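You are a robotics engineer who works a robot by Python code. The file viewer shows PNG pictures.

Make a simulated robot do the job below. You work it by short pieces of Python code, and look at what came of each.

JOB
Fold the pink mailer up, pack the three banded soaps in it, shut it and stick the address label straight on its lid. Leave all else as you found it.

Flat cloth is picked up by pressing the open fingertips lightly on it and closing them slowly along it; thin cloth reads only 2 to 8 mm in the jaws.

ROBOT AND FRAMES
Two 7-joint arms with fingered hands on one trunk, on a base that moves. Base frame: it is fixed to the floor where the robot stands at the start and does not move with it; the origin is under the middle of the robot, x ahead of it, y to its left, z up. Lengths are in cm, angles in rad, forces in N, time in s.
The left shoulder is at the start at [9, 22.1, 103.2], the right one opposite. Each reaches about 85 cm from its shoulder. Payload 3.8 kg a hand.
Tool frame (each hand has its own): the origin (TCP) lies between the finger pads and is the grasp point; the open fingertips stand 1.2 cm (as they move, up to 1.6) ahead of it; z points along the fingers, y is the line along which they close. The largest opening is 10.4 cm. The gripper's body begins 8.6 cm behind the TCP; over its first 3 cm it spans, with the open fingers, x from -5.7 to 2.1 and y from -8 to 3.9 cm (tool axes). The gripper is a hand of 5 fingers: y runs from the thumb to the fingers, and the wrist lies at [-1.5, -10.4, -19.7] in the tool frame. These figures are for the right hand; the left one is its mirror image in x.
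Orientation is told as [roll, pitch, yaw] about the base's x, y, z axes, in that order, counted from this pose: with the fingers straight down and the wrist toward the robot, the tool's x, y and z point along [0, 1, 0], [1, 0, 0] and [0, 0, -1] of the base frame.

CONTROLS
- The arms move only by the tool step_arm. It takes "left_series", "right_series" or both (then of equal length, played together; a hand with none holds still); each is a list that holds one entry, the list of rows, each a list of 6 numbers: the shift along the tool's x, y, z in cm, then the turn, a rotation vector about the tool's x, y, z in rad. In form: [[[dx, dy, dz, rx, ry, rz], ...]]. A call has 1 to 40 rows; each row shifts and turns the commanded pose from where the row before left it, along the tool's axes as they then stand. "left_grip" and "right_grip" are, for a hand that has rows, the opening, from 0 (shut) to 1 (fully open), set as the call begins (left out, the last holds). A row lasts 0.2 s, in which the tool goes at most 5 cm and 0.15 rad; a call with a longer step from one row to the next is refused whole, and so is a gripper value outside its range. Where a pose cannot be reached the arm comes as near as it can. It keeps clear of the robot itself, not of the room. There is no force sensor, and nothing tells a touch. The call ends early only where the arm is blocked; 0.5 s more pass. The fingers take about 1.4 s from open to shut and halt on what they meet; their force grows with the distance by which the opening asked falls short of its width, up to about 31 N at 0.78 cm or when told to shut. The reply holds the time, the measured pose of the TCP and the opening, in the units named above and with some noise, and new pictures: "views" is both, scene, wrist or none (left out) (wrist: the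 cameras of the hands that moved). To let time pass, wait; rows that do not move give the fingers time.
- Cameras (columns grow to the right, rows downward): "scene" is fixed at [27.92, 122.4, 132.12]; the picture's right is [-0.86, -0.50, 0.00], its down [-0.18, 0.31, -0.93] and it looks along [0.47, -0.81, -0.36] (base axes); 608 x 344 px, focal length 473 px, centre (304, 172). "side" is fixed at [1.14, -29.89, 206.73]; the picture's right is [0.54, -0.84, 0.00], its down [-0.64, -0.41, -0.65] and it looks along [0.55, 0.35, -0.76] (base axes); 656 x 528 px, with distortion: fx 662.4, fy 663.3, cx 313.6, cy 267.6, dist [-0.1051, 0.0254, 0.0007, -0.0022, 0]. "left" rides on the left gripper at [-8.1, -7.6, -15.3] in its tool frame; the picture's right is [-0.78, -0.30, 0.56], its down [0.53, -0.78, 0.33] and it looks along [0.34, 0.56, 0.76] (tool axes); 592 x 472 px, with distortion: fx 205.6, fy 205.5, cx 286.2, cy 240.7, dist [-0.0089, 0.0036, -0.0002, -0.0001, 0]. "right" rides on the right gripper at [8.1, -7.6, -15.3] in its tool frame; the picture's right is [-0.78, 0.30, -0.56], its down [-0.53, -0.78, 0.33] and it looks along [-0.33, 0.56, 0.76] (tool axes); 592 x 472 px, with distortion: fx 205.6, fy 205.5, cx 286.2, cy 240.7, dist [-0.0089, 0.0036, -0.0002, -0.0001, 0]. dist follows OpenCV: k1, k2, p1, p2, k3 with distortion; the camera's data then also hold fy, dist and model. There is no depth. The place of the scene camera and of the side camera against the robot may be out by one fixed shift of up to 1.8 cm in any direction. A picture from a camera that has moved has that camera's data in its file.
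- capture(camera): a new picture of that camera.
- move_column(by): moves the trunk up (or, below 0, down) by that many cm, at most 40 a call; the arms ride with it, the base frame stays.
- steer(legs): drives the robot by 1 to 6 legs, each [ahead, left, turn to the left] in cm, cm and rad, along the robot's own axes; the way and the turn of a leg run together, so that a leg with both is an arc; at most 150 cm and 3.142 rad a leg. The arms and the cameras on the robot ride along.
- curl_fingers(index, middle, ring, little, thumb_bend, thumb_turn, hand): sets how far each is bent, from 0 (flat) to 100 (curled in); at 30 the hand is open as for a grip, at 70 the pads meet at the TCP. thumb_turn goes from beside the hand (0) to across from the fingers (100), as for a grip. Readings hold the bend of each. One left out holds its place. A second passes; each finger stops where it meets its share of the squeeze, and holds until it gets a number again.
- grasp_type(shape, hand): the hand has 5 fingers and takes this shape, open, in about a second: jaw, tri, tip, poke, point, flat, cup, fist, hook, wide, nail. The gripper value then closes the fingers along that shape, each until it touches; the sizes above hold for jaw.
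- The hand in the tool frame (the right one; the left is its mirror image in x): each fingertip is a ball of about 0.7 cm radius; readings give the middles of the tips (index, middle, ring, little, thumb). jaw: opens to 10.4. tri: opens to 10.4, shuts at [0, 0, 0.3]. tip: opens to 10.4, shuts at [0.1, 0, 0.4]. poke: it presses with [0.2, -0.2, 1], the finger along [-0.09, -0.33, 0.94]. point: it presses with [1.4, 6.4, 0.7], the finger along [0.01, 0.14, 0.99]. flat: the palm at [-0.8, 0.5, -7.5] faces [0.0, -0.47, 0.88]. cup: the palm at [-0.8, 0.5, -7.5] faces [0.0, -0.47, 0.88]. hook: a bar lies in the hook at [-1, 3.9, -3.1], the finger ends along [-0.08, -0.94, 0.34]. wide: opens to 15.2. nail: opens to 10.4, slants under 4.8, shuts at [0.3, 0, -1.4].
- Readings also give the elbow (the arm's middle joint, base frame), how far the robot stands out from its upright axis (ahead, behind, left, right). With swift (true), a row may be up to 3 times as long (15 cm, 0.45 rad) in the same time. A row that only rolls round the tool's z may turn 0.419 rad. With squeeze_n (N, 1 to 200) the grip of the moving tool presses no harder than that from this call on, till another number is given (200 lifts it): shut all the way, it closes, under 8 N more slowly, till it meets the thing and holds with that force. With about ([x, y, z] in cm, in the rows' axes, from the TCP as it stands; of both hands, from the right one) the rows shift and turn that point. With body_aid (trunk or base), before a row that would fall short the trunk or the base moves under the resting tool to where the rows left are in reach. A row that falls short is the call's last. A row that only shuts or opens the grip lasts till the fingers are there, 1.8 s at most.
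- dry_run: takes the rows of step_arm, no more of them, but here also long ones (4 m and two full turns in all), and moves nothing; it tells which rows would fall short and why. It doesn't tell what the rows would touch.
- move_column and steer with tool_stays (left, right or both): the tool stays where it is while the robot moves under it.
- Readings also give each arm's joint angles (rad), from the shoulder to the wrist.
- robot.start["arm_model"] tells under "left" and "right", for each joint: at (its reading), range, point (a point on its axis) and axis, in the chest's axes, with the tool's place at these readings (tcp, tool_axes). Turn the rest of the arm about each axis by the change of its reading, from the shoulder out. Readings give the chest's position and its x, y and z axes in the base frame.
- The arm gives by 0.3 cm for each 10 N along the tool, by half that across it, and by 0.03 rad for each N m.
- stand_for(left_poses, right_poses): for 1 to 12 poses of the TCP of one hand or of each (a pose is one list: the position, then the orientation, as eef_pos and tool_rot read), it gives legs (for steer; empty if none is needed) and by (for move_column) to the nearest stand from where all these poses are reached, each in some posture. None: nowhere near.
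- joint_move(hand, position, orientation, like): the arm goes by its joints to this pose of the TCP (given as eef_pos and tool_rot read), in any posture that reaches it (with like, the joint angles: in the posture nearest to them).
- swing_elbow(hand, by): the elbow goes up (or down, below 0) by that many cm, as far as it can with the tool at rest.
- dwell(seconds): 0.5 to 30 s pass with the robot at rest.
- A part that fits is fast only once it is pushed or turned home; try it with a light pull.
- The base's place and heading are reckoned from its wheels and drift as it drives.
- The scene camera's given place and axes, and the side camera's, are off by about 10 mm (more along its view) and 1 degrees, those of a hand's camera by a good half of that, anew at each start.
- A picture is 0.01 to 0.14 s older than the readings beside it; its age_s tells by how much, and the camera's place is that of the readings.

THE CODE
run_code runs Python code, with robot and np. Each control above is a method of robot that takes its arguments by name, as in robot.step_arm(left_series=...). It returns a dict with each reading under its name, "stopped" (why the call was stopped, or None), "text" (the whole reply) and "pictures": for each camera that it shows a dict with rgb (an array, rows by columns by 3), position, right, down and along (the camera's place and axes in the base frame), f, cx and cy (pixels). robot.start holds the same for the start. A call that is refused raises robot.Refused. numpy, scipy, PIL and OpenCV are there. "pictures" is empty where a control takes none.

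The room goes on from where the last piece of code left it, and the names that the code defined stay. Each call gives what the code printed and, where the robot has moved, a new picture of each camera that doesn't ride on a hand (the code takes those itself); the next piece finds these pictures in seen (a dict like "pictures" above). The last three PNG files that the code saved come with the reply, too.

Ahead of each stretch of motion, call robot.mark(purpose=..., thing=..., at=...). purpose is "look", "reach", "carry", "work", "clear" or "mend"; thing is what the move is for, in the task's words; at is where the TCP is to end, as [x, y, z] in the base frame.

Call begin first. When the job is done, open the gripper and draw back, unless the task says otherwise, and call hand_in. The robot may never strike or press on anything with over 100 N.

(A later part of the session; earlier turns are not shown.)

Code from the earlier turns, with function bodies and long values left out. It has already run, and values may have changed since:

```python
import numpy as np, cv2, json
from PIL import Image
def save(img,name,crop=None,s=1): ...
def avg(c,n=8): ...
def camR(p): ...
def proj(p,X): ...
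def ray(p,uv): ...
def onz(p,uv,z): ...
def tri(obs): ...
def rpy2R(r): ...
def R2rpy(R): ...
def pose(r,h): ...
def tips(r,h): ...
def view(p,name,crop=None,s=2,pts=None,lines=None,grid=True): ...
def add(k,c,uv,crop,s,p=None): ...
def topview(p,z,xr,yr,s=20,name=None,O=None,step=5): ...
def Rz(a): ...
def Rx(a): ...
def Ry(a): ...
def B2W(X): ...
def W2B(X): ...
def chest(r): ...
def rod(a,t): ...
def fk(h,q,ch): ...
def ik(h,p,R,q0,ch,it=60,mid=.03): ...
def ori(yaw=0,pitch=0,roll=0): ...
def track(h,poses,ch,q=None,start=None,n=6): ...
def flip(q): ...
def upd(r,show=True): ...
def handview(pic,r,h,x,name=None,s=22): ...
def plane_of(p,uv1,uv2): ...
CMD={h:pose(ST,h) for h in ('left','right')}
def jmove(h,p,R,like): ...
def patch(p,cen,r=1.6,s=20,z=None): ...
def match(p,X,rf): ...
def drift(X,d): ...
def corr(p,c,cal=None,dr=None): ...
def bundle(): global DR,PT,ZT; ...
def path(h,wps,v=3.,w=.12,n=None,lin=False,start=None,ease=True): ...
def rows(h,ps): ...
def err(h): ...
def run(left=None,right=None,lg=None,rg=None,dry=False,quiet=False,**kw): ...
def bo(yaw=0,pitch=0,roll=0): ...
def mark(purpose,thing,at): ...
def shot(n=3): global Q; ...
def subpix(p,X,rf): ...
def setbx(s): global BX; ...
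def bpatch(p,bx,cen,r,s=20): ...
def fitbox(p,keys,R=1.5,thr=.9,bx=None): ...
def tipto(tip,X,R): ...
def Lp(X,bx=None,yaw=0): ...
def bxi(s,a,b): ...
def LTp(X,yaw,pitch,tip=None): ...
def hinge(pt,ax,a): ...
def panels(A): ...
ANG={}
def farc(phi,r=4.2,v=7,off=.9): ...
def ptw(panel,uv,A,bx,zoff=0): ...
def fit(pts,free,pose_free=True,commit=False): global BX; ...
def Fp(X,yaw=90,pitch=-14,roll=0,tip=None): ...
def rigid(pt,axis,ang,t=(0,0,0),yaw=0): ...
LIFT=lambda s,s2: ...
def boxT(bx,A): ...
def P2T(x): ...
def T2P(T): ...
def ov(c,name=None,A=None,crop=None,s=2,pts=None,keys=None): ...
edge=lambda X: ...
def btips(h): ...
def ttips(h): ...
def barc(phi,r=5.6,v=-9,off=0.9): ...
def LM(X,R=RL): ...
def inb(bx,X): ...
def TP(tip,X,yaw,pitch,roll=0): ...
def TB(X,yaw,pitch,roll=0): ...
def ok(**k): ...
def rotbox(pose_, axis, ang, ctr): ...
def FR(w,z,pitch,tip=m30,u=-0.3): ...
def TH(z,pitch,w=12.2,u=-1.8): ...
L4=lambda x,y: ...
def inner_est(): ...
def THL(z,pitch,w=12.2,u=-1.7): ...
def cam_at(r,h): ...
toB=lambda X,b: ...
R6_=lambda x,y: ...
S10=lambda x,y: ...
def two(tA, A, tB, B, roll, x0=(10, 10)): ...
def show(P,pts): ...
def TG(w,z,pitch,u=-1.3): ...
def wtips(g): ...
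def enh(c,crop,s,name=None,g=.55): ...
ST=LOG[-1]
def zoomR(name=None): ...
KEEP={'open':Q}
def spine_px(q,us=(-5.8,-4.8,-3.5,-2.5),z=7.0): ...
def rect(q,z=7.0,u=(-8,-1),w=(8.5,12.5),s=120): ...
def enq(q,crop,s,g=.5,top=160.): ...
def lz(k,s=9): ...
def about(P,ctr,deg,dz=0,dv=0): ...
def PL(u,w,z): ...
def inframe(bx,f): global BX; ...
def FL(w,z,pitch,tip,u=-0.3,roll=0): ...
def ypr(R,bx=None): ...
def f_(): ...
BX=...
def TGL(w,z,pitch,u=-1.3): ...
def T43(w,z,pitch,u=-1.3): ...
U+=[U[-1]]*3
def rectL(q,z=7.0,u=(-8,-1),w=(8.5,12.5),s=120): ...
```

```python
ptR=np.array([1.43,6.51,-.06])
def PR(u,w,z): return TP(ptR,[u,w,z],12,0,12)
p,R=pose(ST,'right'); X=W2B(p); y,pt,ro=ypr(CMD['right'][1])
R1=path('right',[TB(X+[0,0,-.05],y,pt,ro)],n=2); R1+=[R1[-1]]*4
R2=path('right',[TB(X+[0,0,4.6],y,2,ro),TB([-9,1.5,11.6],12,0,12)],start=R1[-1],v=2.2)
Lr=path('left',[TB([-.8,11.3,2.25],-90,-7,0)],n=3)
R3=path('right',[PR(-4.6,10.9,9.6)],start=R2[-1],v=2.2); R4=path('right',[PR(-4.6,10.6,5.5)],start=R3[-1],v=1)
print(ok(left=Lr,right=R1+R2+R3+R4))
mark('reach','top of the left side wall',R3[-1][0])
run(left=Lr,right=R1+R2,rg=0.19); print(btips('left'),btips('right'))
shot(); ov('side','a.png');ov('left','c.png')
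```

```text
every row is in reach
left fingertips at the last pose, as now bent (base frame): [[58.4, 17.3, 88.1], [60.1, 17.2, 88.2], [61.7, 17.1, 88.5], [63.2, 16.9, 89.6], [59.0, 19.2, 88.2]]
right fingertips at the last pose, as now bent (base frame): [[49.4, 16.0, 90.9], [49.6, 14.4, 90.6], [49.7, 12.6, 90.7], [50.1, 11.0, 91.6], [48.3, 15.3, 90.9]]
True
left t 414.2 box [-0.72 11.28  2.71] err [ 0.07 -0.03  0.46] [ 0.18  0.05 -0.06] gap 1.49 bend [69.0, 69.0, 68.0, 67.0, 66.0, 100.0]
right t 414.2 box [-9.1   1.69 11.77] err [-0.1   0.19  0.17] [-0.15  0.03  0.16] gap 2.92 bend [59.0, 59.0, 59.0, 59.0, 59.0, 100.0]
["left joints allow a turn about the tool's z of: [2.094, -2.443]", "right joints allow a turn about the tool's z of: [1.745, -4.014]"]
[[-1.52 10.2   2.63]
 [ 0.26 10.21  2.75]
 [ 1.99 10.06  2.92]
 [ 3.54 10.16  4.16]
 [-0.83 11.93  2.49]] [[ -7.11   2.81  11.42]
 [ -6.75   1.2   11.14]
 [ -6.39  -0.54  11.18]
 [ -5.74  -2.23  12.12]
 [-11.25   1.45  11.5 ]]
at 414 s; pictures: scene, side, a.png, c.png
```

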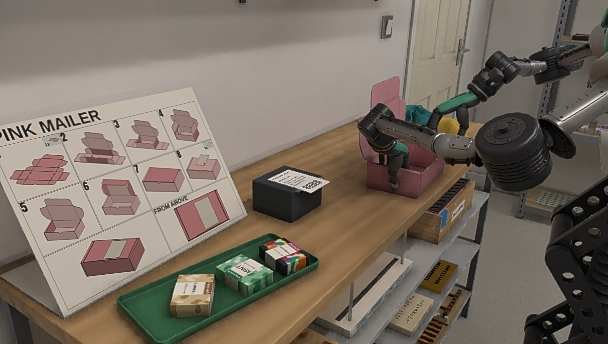

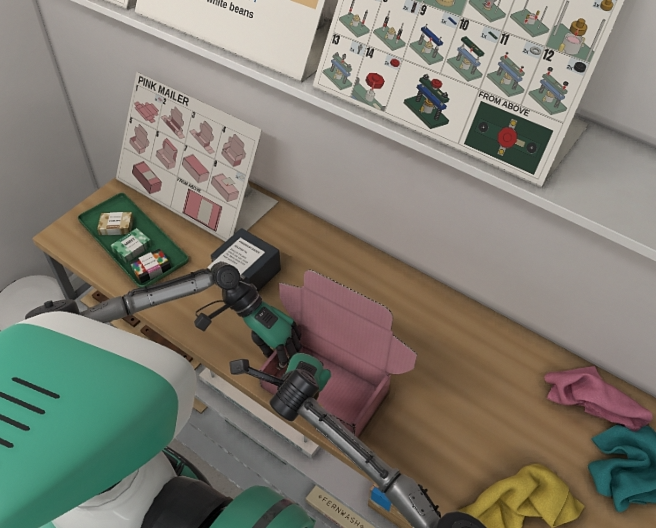

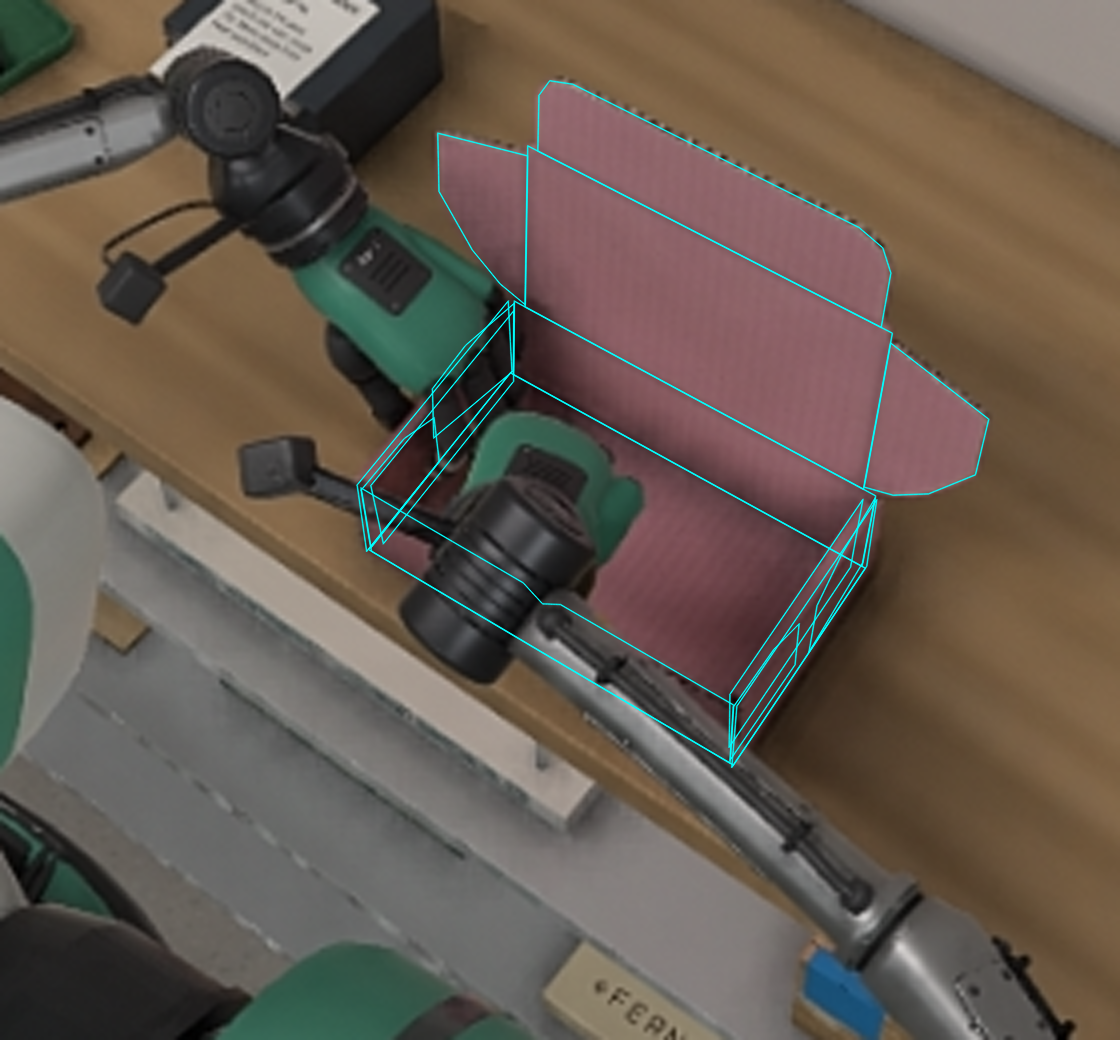

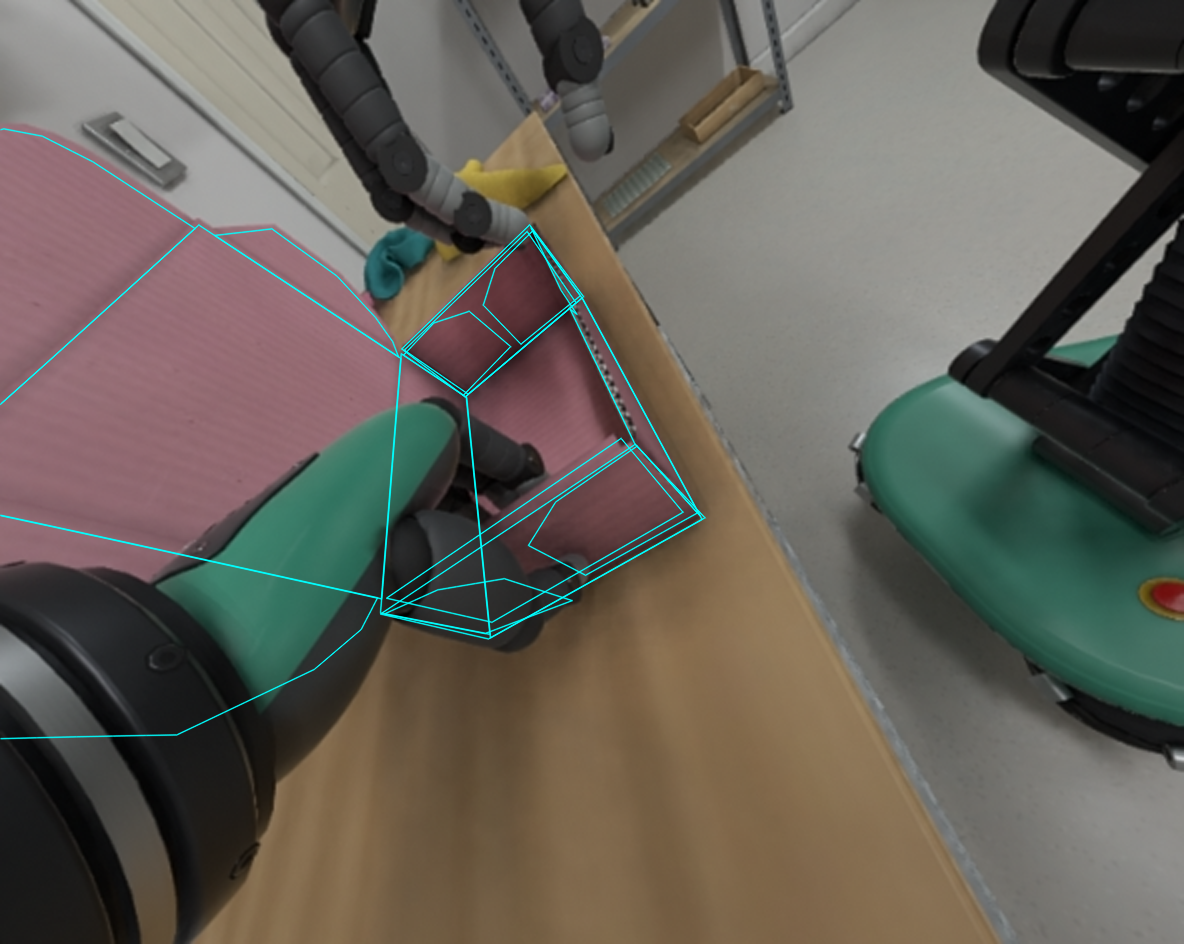

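```python
upd(robot.grasp_type(shape='point',hand='right')); print(ttips('right'))
ptR=ttips('right')[0] if np.linalg.norm(ttips('right')[0]-ptR)<.4 else ptR
R3=path('right',[PR(-4.6,10.87,9.0)],v=2.4)
if ok(right=R3):
    run(right=R3); print(btips('right'),btips('left'))
    shot(5); Image.fromarray(np.vstack([rectL(Q['left']),rectL(Q['right'])])).save('a.png'); ov('left','b.png',keys=['floor'],pts=tips(ST,'right')[:1]);ov('right','c.png',keys=['floor'],pts=tips(ST,'right')[:1])
```

```text
[[ 1.43  6.59 -0.17]
 [-0.96 -0.66 -5.34]
 [-2.49 -1.13 -5.62]
 [-3.65 -1.05 -6.02]
 [ 1.89  3.29 -2.71]]
every row is in reach
right fingertips at the last pose, as now bent (base frame): [[55.2, 18.1, 95.1], [48.7, 13.3, 99.7], [48.7, 11.8, 99.5], [48.8, 10.5, 99.7], [52.0, 17.4, 97.6]]
right t 417.3 box [-10.94   8.18   8.68] err [-0.18  0.02  0.14] [-0.27  0.06  0.16] gap 0.0 bend [29.0, 100.0, 100.0, 100.0, 99.0, 87.0]
["right joints allow a turn about the tool's z of: [1.745, -4.014]"]
[[ -5.14  10.89   8.95]
 [-11.18   6.03  14.06]
 [-11.07   4.48  14.24]
 [-10.77   3.02  14.5 ]
 [ -8.19   9.92  11.67]] [[-1.53 10.2   2.62]
 [ 0.37 10.16  2.77]
 [ 1.85 10.17  3.02]
 [ 3.56 10.15  3.99]
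 [-0.84 11.93  2.48]]
at 417 s; pictures: scene, side, a.png, b.png, c.png
```

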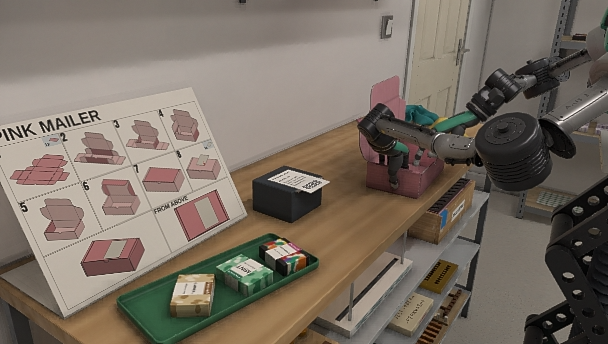

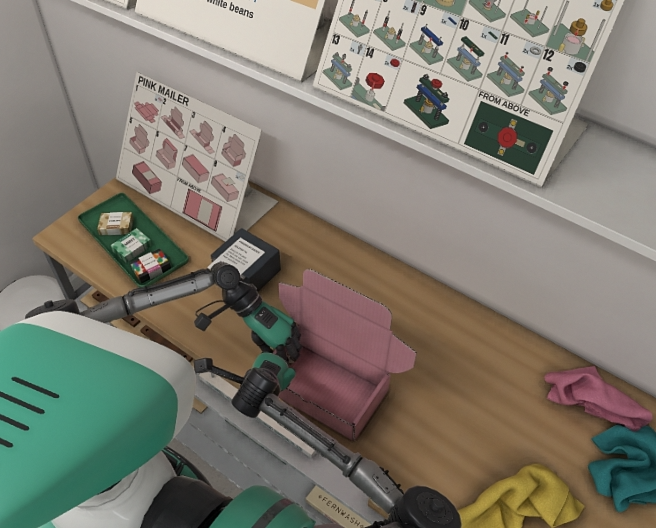

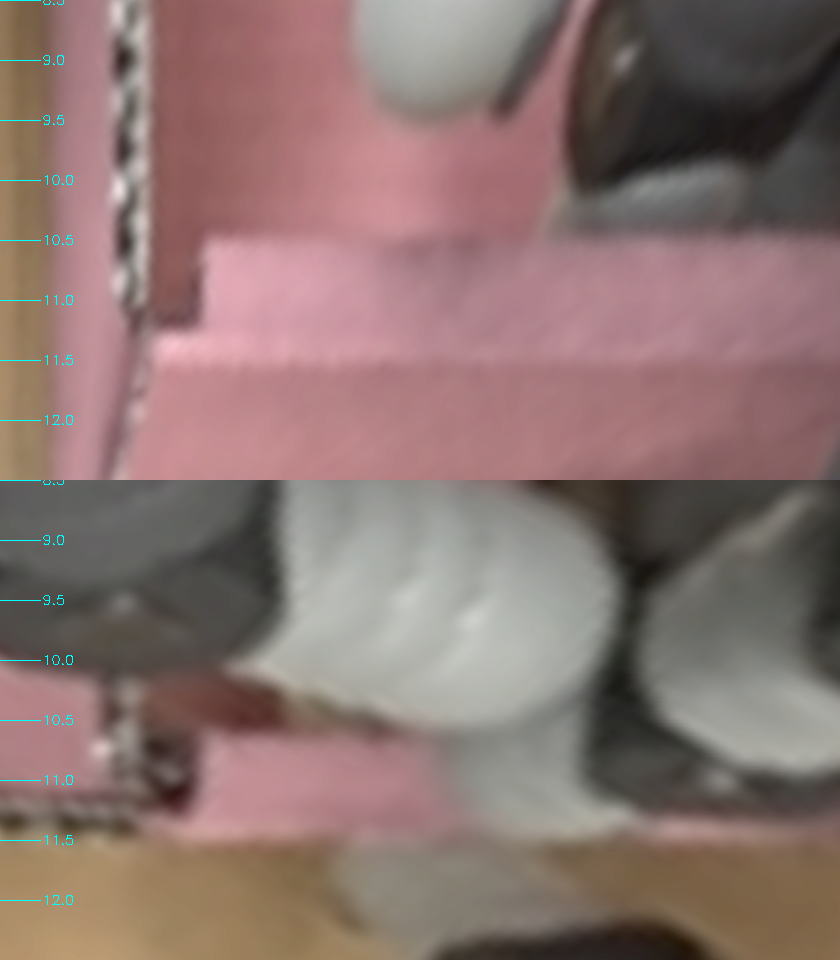

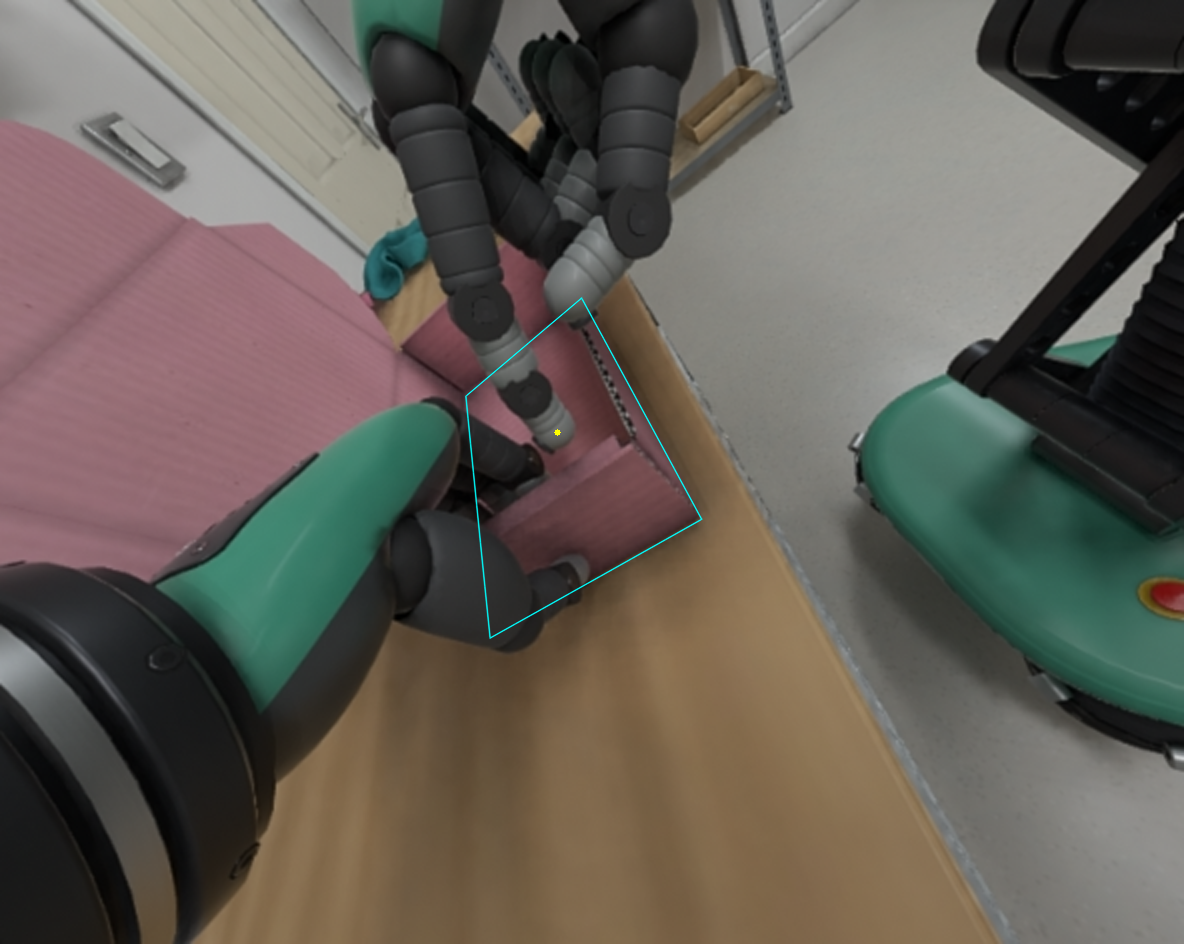

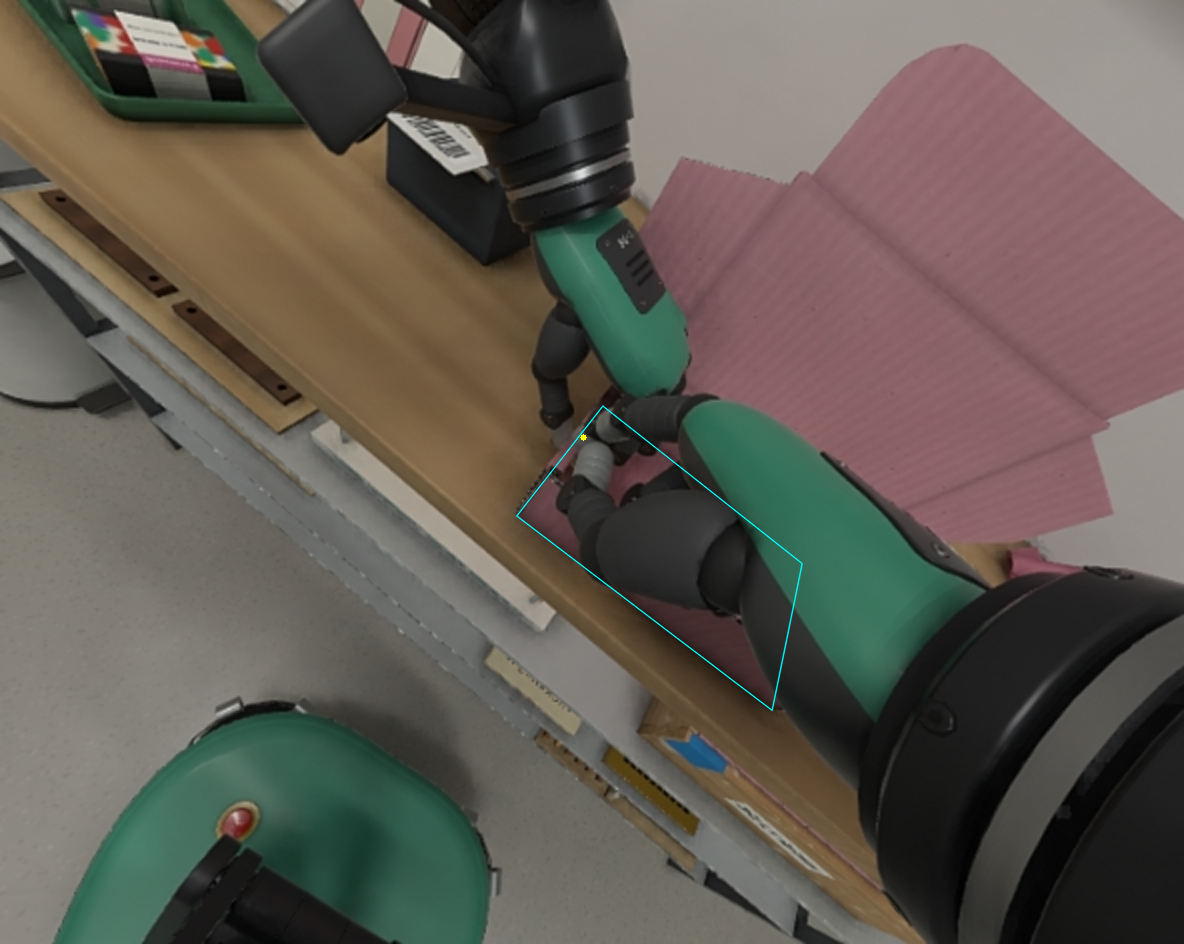

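```python
print(W2B(Q['right']['position']),ttips('right')[0])
U=path('right',[PR(-4.2,10.93,7.7),PR(-4.2,10.82,6.7)],v=.7)
mark('work','top of the left side wall',U[-1][0]); run(right=U); print(btips('right')[0],ttips('right')[0],btips('left'),err('left'))
shot(5); Image.fromarray(np.vstack([rectL(Q['left']),rectL(Q['right'])])).save('a.png'); enh('left',(230,170,350,290),8,'b.png')
```

```text
[-19.09  10.98  25.07] [1.46 6.24 0.01]
right t 418.8 box [-10.3    8.37   6.69] err [0.06 0.25 0.45] [ 0.7  -1.32  0.28] gap 0.0 bend [28.0, 100.0, 100.0, 100.0, 99.0, 87.0]
["right joints allow a turn about the tool's z of: [1.745, -1.047]"]
[-4.39 11.16  7.36] [ 1.54  6.39 -0.18] [[-1.5  10.31  2.5 ]
 [ 0.35 10.2   2.77]
 [ 1.97 10.1   3.05]
 [ 3.49 10.16  4.15]
 [-0.89 12.08  2.59]] (array([0.04, 0.  , 0.45]), array([ 0.,  0., -0.]))
at 419 s; pictures: scene, side, a.png, b.png
```

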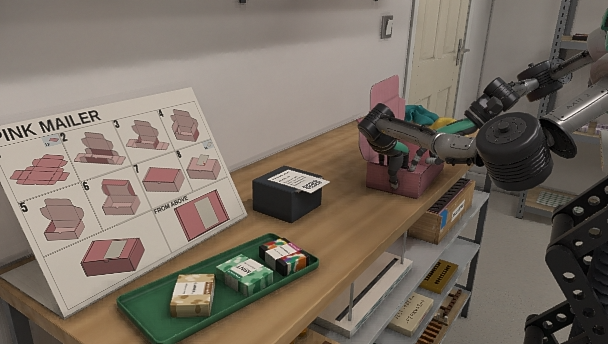

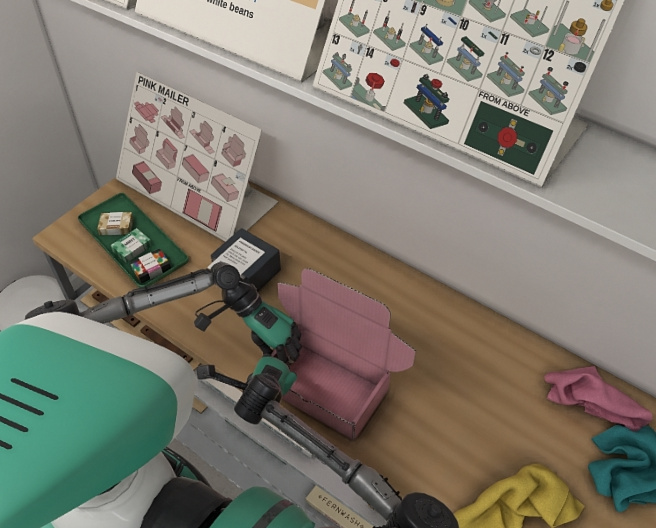

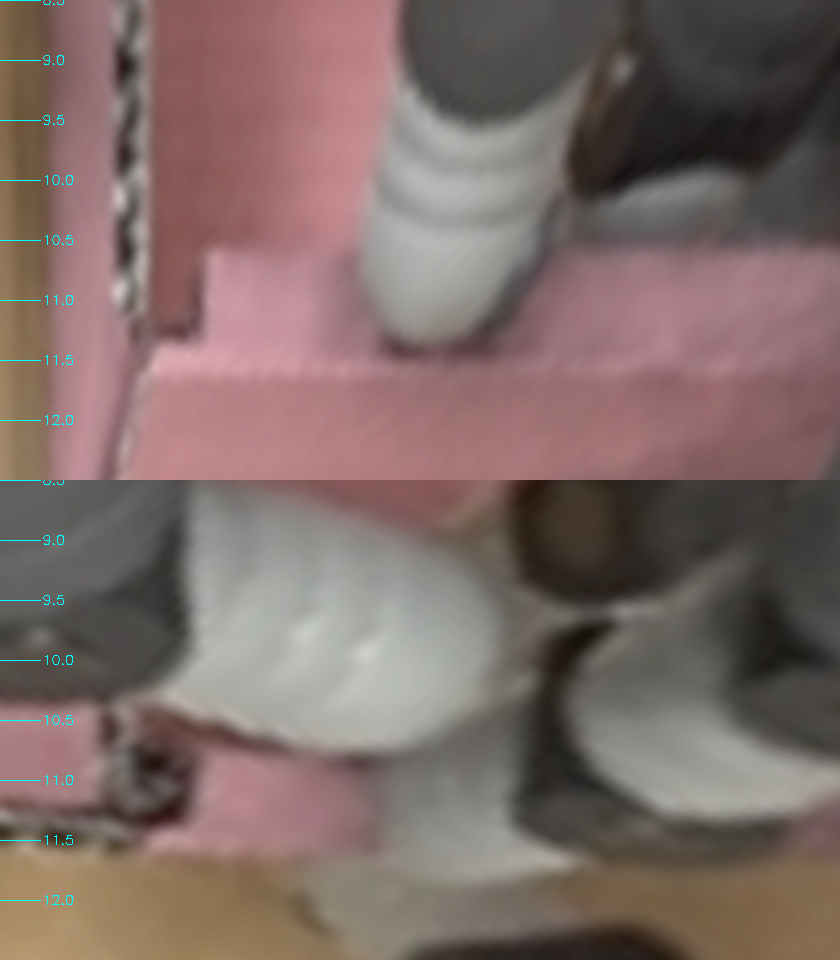

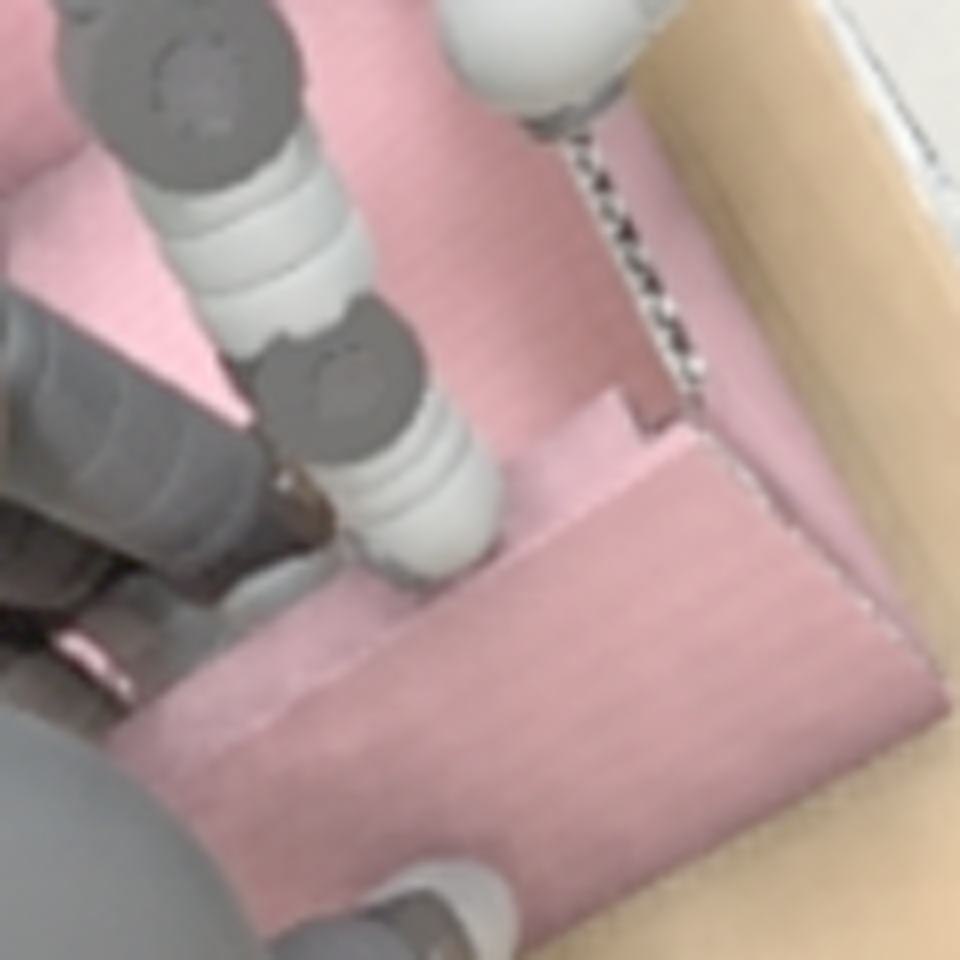

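```python
U=path('right',[PR(-4.25,10.25,5.45)],n=4); U+=[U[-1]]
mark('work','top of the left side wall',U[-1][0]); run(right=U); print(btips('right')[0],ttips('right')[0],btips('left'),err('left'))
shot(5); Image.fromarray(np.vstack([rectL(Q['left']),rectL(Q['right'])])).save('a.png'); enh('left',(230,170,350,290),8,'b.png')
```

```text
right t 420.3 box [-10.55   8.12   6.4 ] err [-0.13  0.57  1.41] [ 1.76 -3.33  1.05] gap 0.0 bend [26.0, 100.0, 100.0, 100.0, 99.0, 87.0]
["right joints allow a turn about the tool's z of: [1.745, -1.047]"]
[-4.55 11.09  7.4 ] [ 1.64  6.56 -0.22] [[-1.51 10.26  2.5 ]
 [ 0.42 10.17  2.79]
 [ 1.77 10.16  3.03]
 [ 3.47 10.11  4.16]
 [-0.8  12.02  2.61]] (array([ 0.02, -0.05,  0.45]), array([ 0., -0., -0.]))
at 420 s; pictures: scene, side, a.png, b.png
```

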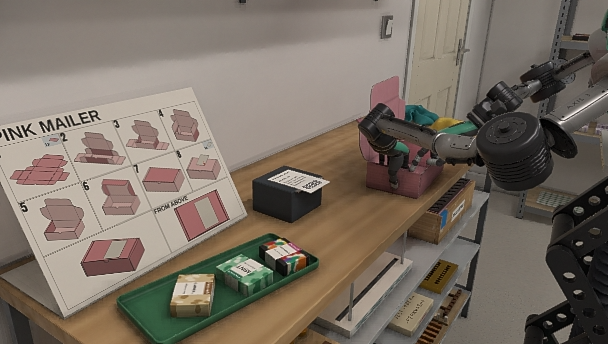

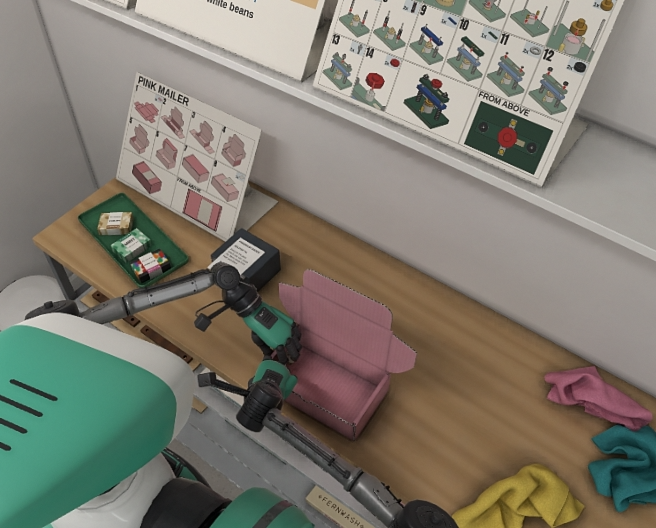

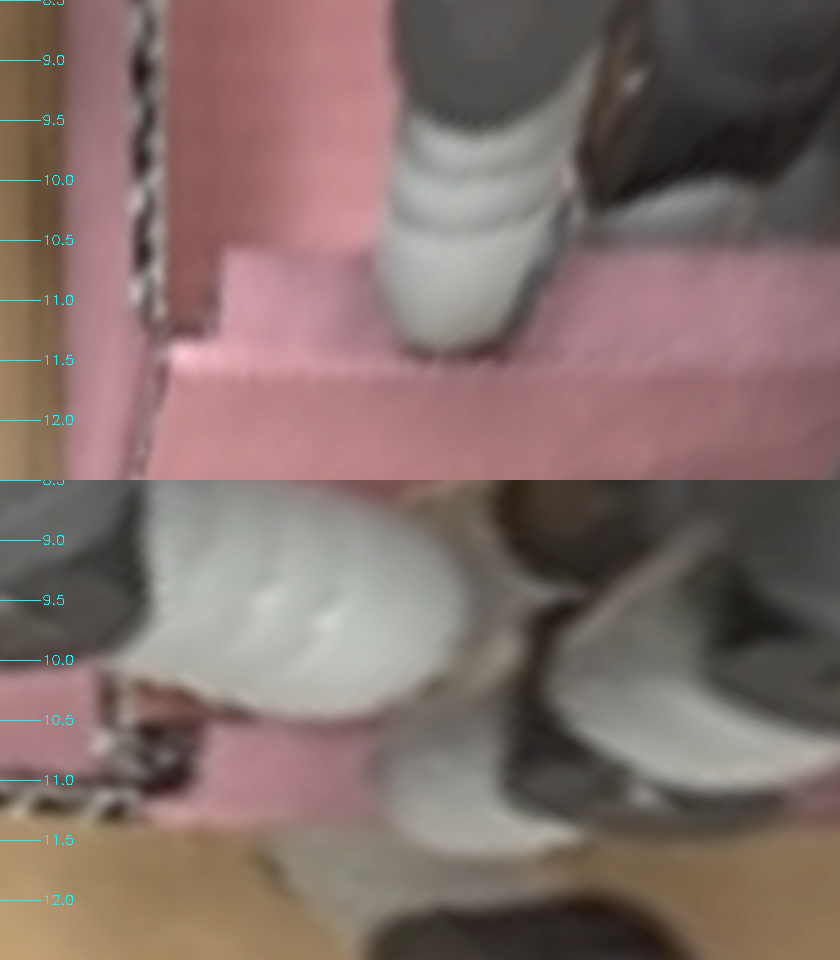

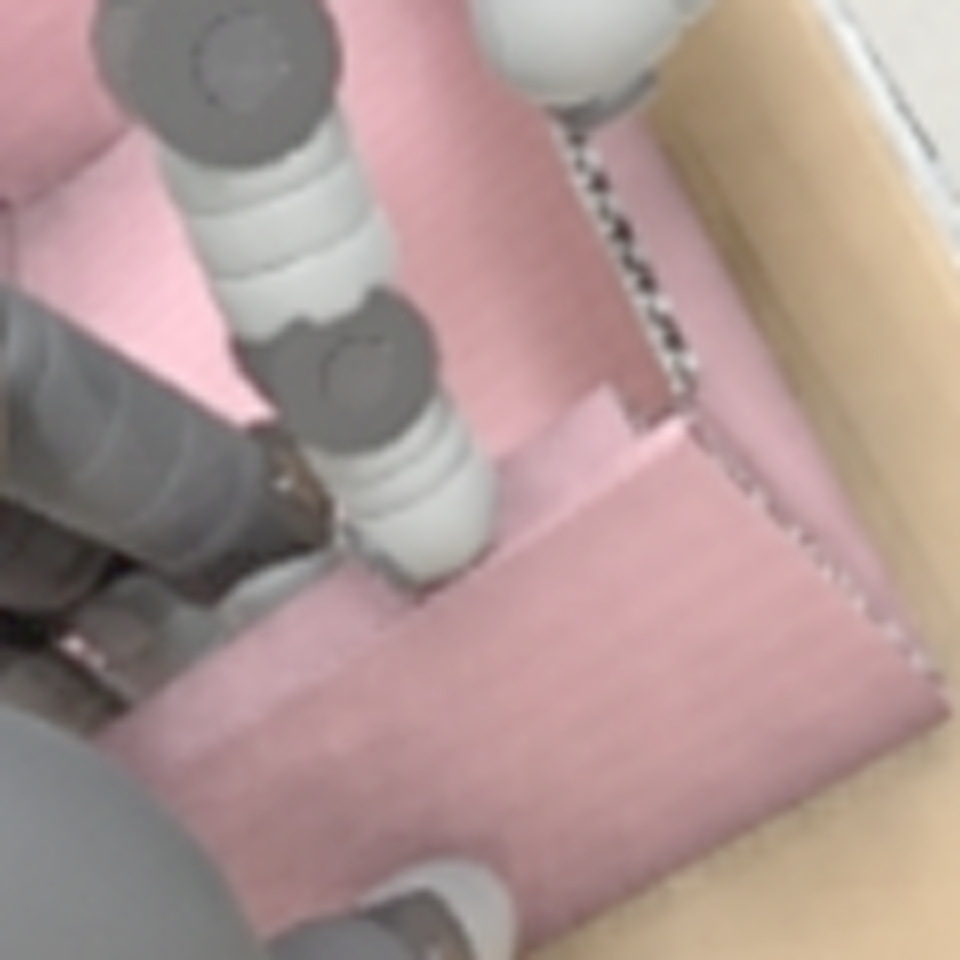

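```python
print(KEEP.keys())
run(left=[CMD['left']]*5,lg=0,squeeze_n=9); print(btips('right')[0],btips('left'),err('right'))
shot(5); Image.fromarray(np.vstack([rectL(Q['left']),rectL(Q['right'])])).save('a.png'); enh('left',(230,170,350,290),8,'b.png')
```

```text
dict_keys(['open', 'pinch', 'p25', 'p55', 'rel', 'low', 'low2', 'span83', 'o2', 'c2', 't2', 'l6', 'f31', 'h', 'q1', 'q2', 'q3', 'q4', 'q5', 'q6', 'soap1', 'L_unl'])
left t 421.8 box [-0.8  11.08  2.5 ] err [-0.01 -0.22  0.25] [ 0.12 -0.12 -0.21] gap 1.4 bend [68.0, 69.0, 67.0, 67.0, 65.0, 100.0]
["left joints allow a turn about the tool's z of: [2.094, -2.793]"]
[-4.5  10.87  7.26] [[-1.3   9.97  2.29]
 [ 0.32  9.92  2.38]
 [ 1.9   9.89  2.79]
 [ 3.39  9.93  3.89]
 [-0.78 12.03  2.27]] (array([0.05, 0.58, 1.49]), array([ 0.03, -0.06,  0.02]))
at 422 s; pictures: scene, side, a.png, b.png
```

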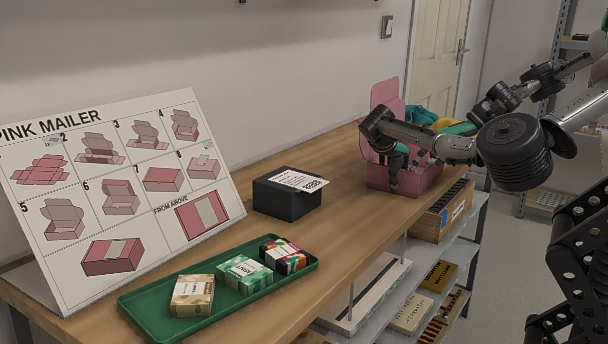

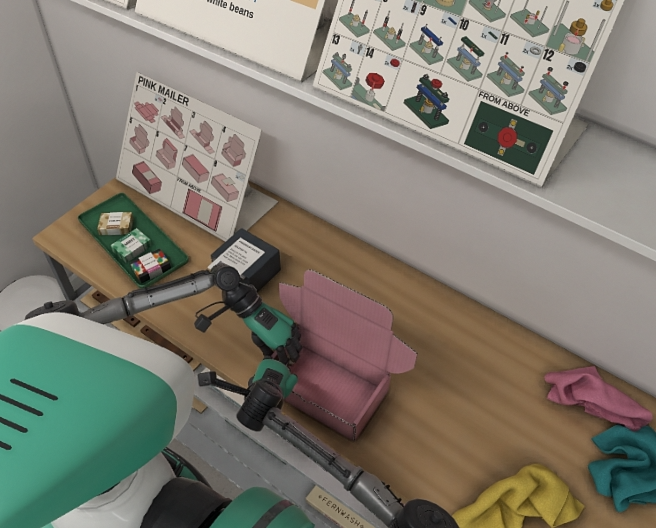

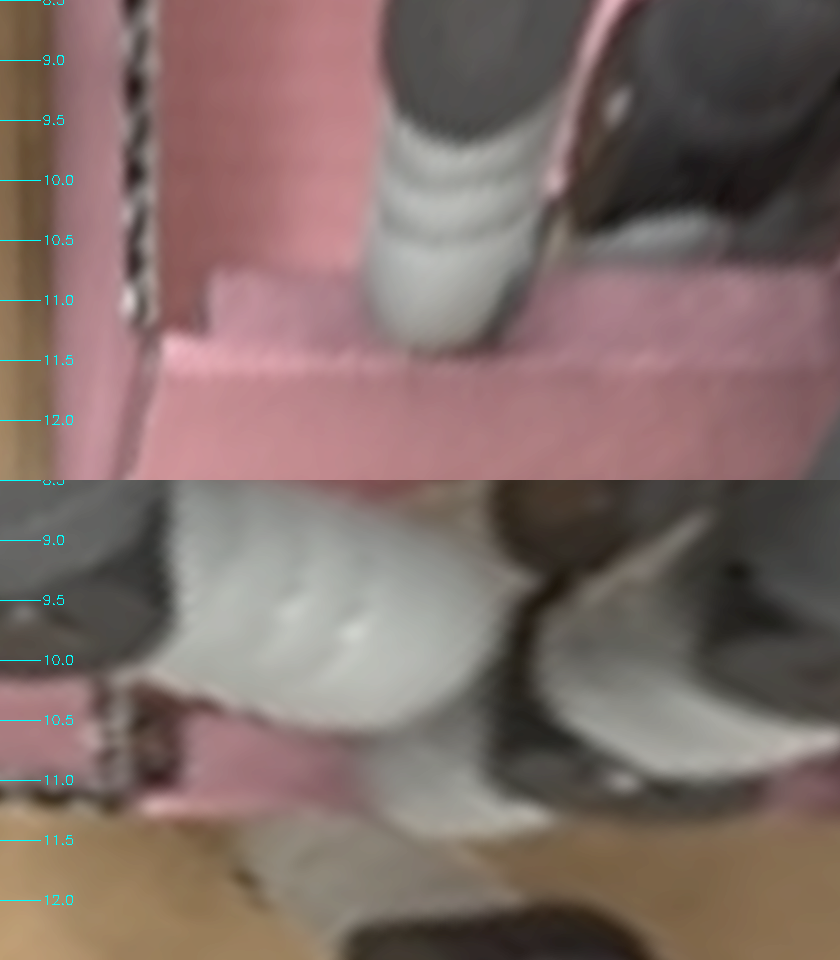

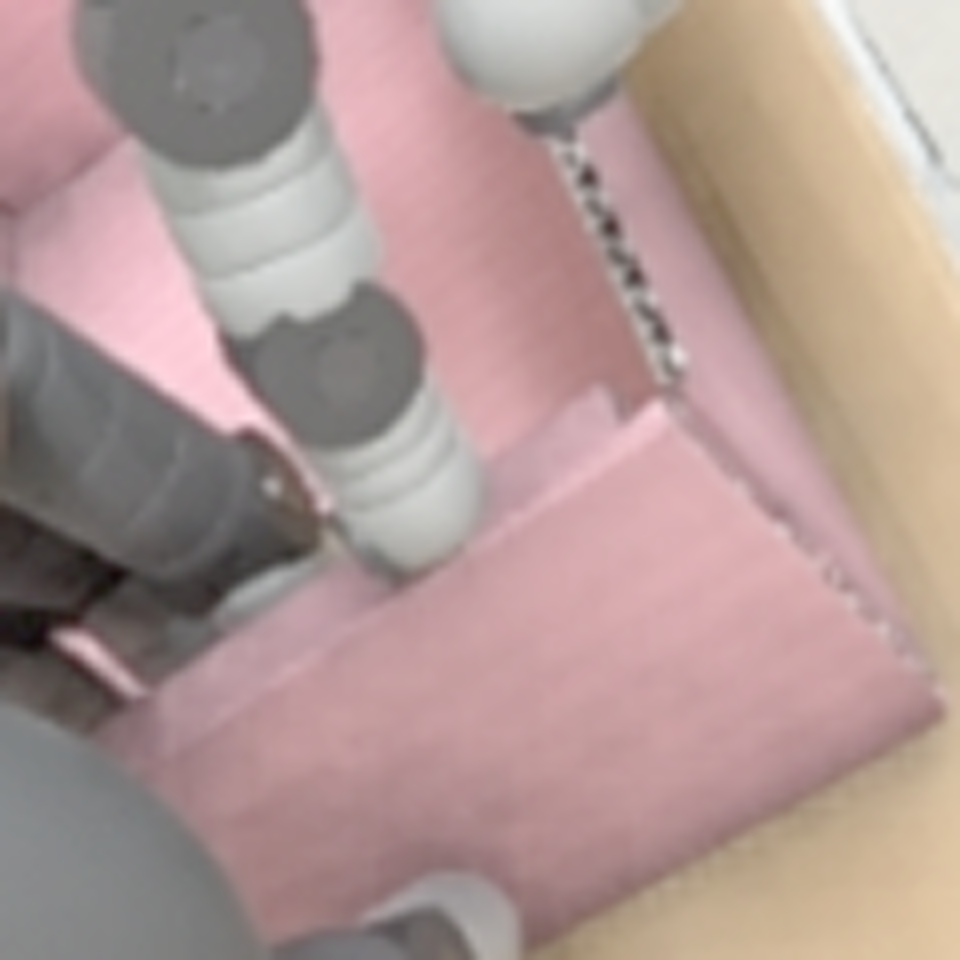

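```python
U=path('right',[PR(-4.3,10.75,7.2),PR(-4.5,10.6,9.6)],n=5)
mark('clear','left side wall of the mailer',U[-1][0]); run(right=U)
shot(4); a=rectL(Q['left'])
p,R=CMD['left']; U=path('left',[TB([-.8,11.0,2.5],-90,-7,0)],n=3); U+=[U[-1]]*4
run(left=U,lg=0.17,squeeze_n=200); print(btips('left'))
shot(5); Image.fromarray(np.vstack([a,rectL(Q['left'])])).save('a.png'); enh('left',(230,170,350,290),8,'b.png'); ov('side','c.png',keys=['floor'])
```

```text
right t 423.2 box [-10.65   7.98   9.24] err [0.02 0.09 0.1 ] [-0.02 -0.    0.1 ] gap 9.63 bend [29.0, 100.0, 100.0, 100.0, 99.0, 87.0]
["right joints allow a turn about the tool's z of: [1.745, -4.014]"]
left t 425.4 box [-0.8  10.97  2.59] err [ 0.   -0.03  0.09] [0.01 0.06 0.11] gap 2.6 bend [60.0, 60.0, 60.0, 60.0, 61.0, 100.0]
["left joints allow a turn about the tool's z of: [2.094, -1.745]"]
[[-1.39  8.98  2.51]
 [ 0.36  8.91  2.47]
 [ 2.04  8.98  2.81]
 [ 3.47  8.91  4.06]
 [-0.81 12.97  2.02]]
at 425 s; pictures: scene, side, a.png, b.png, c.png
```

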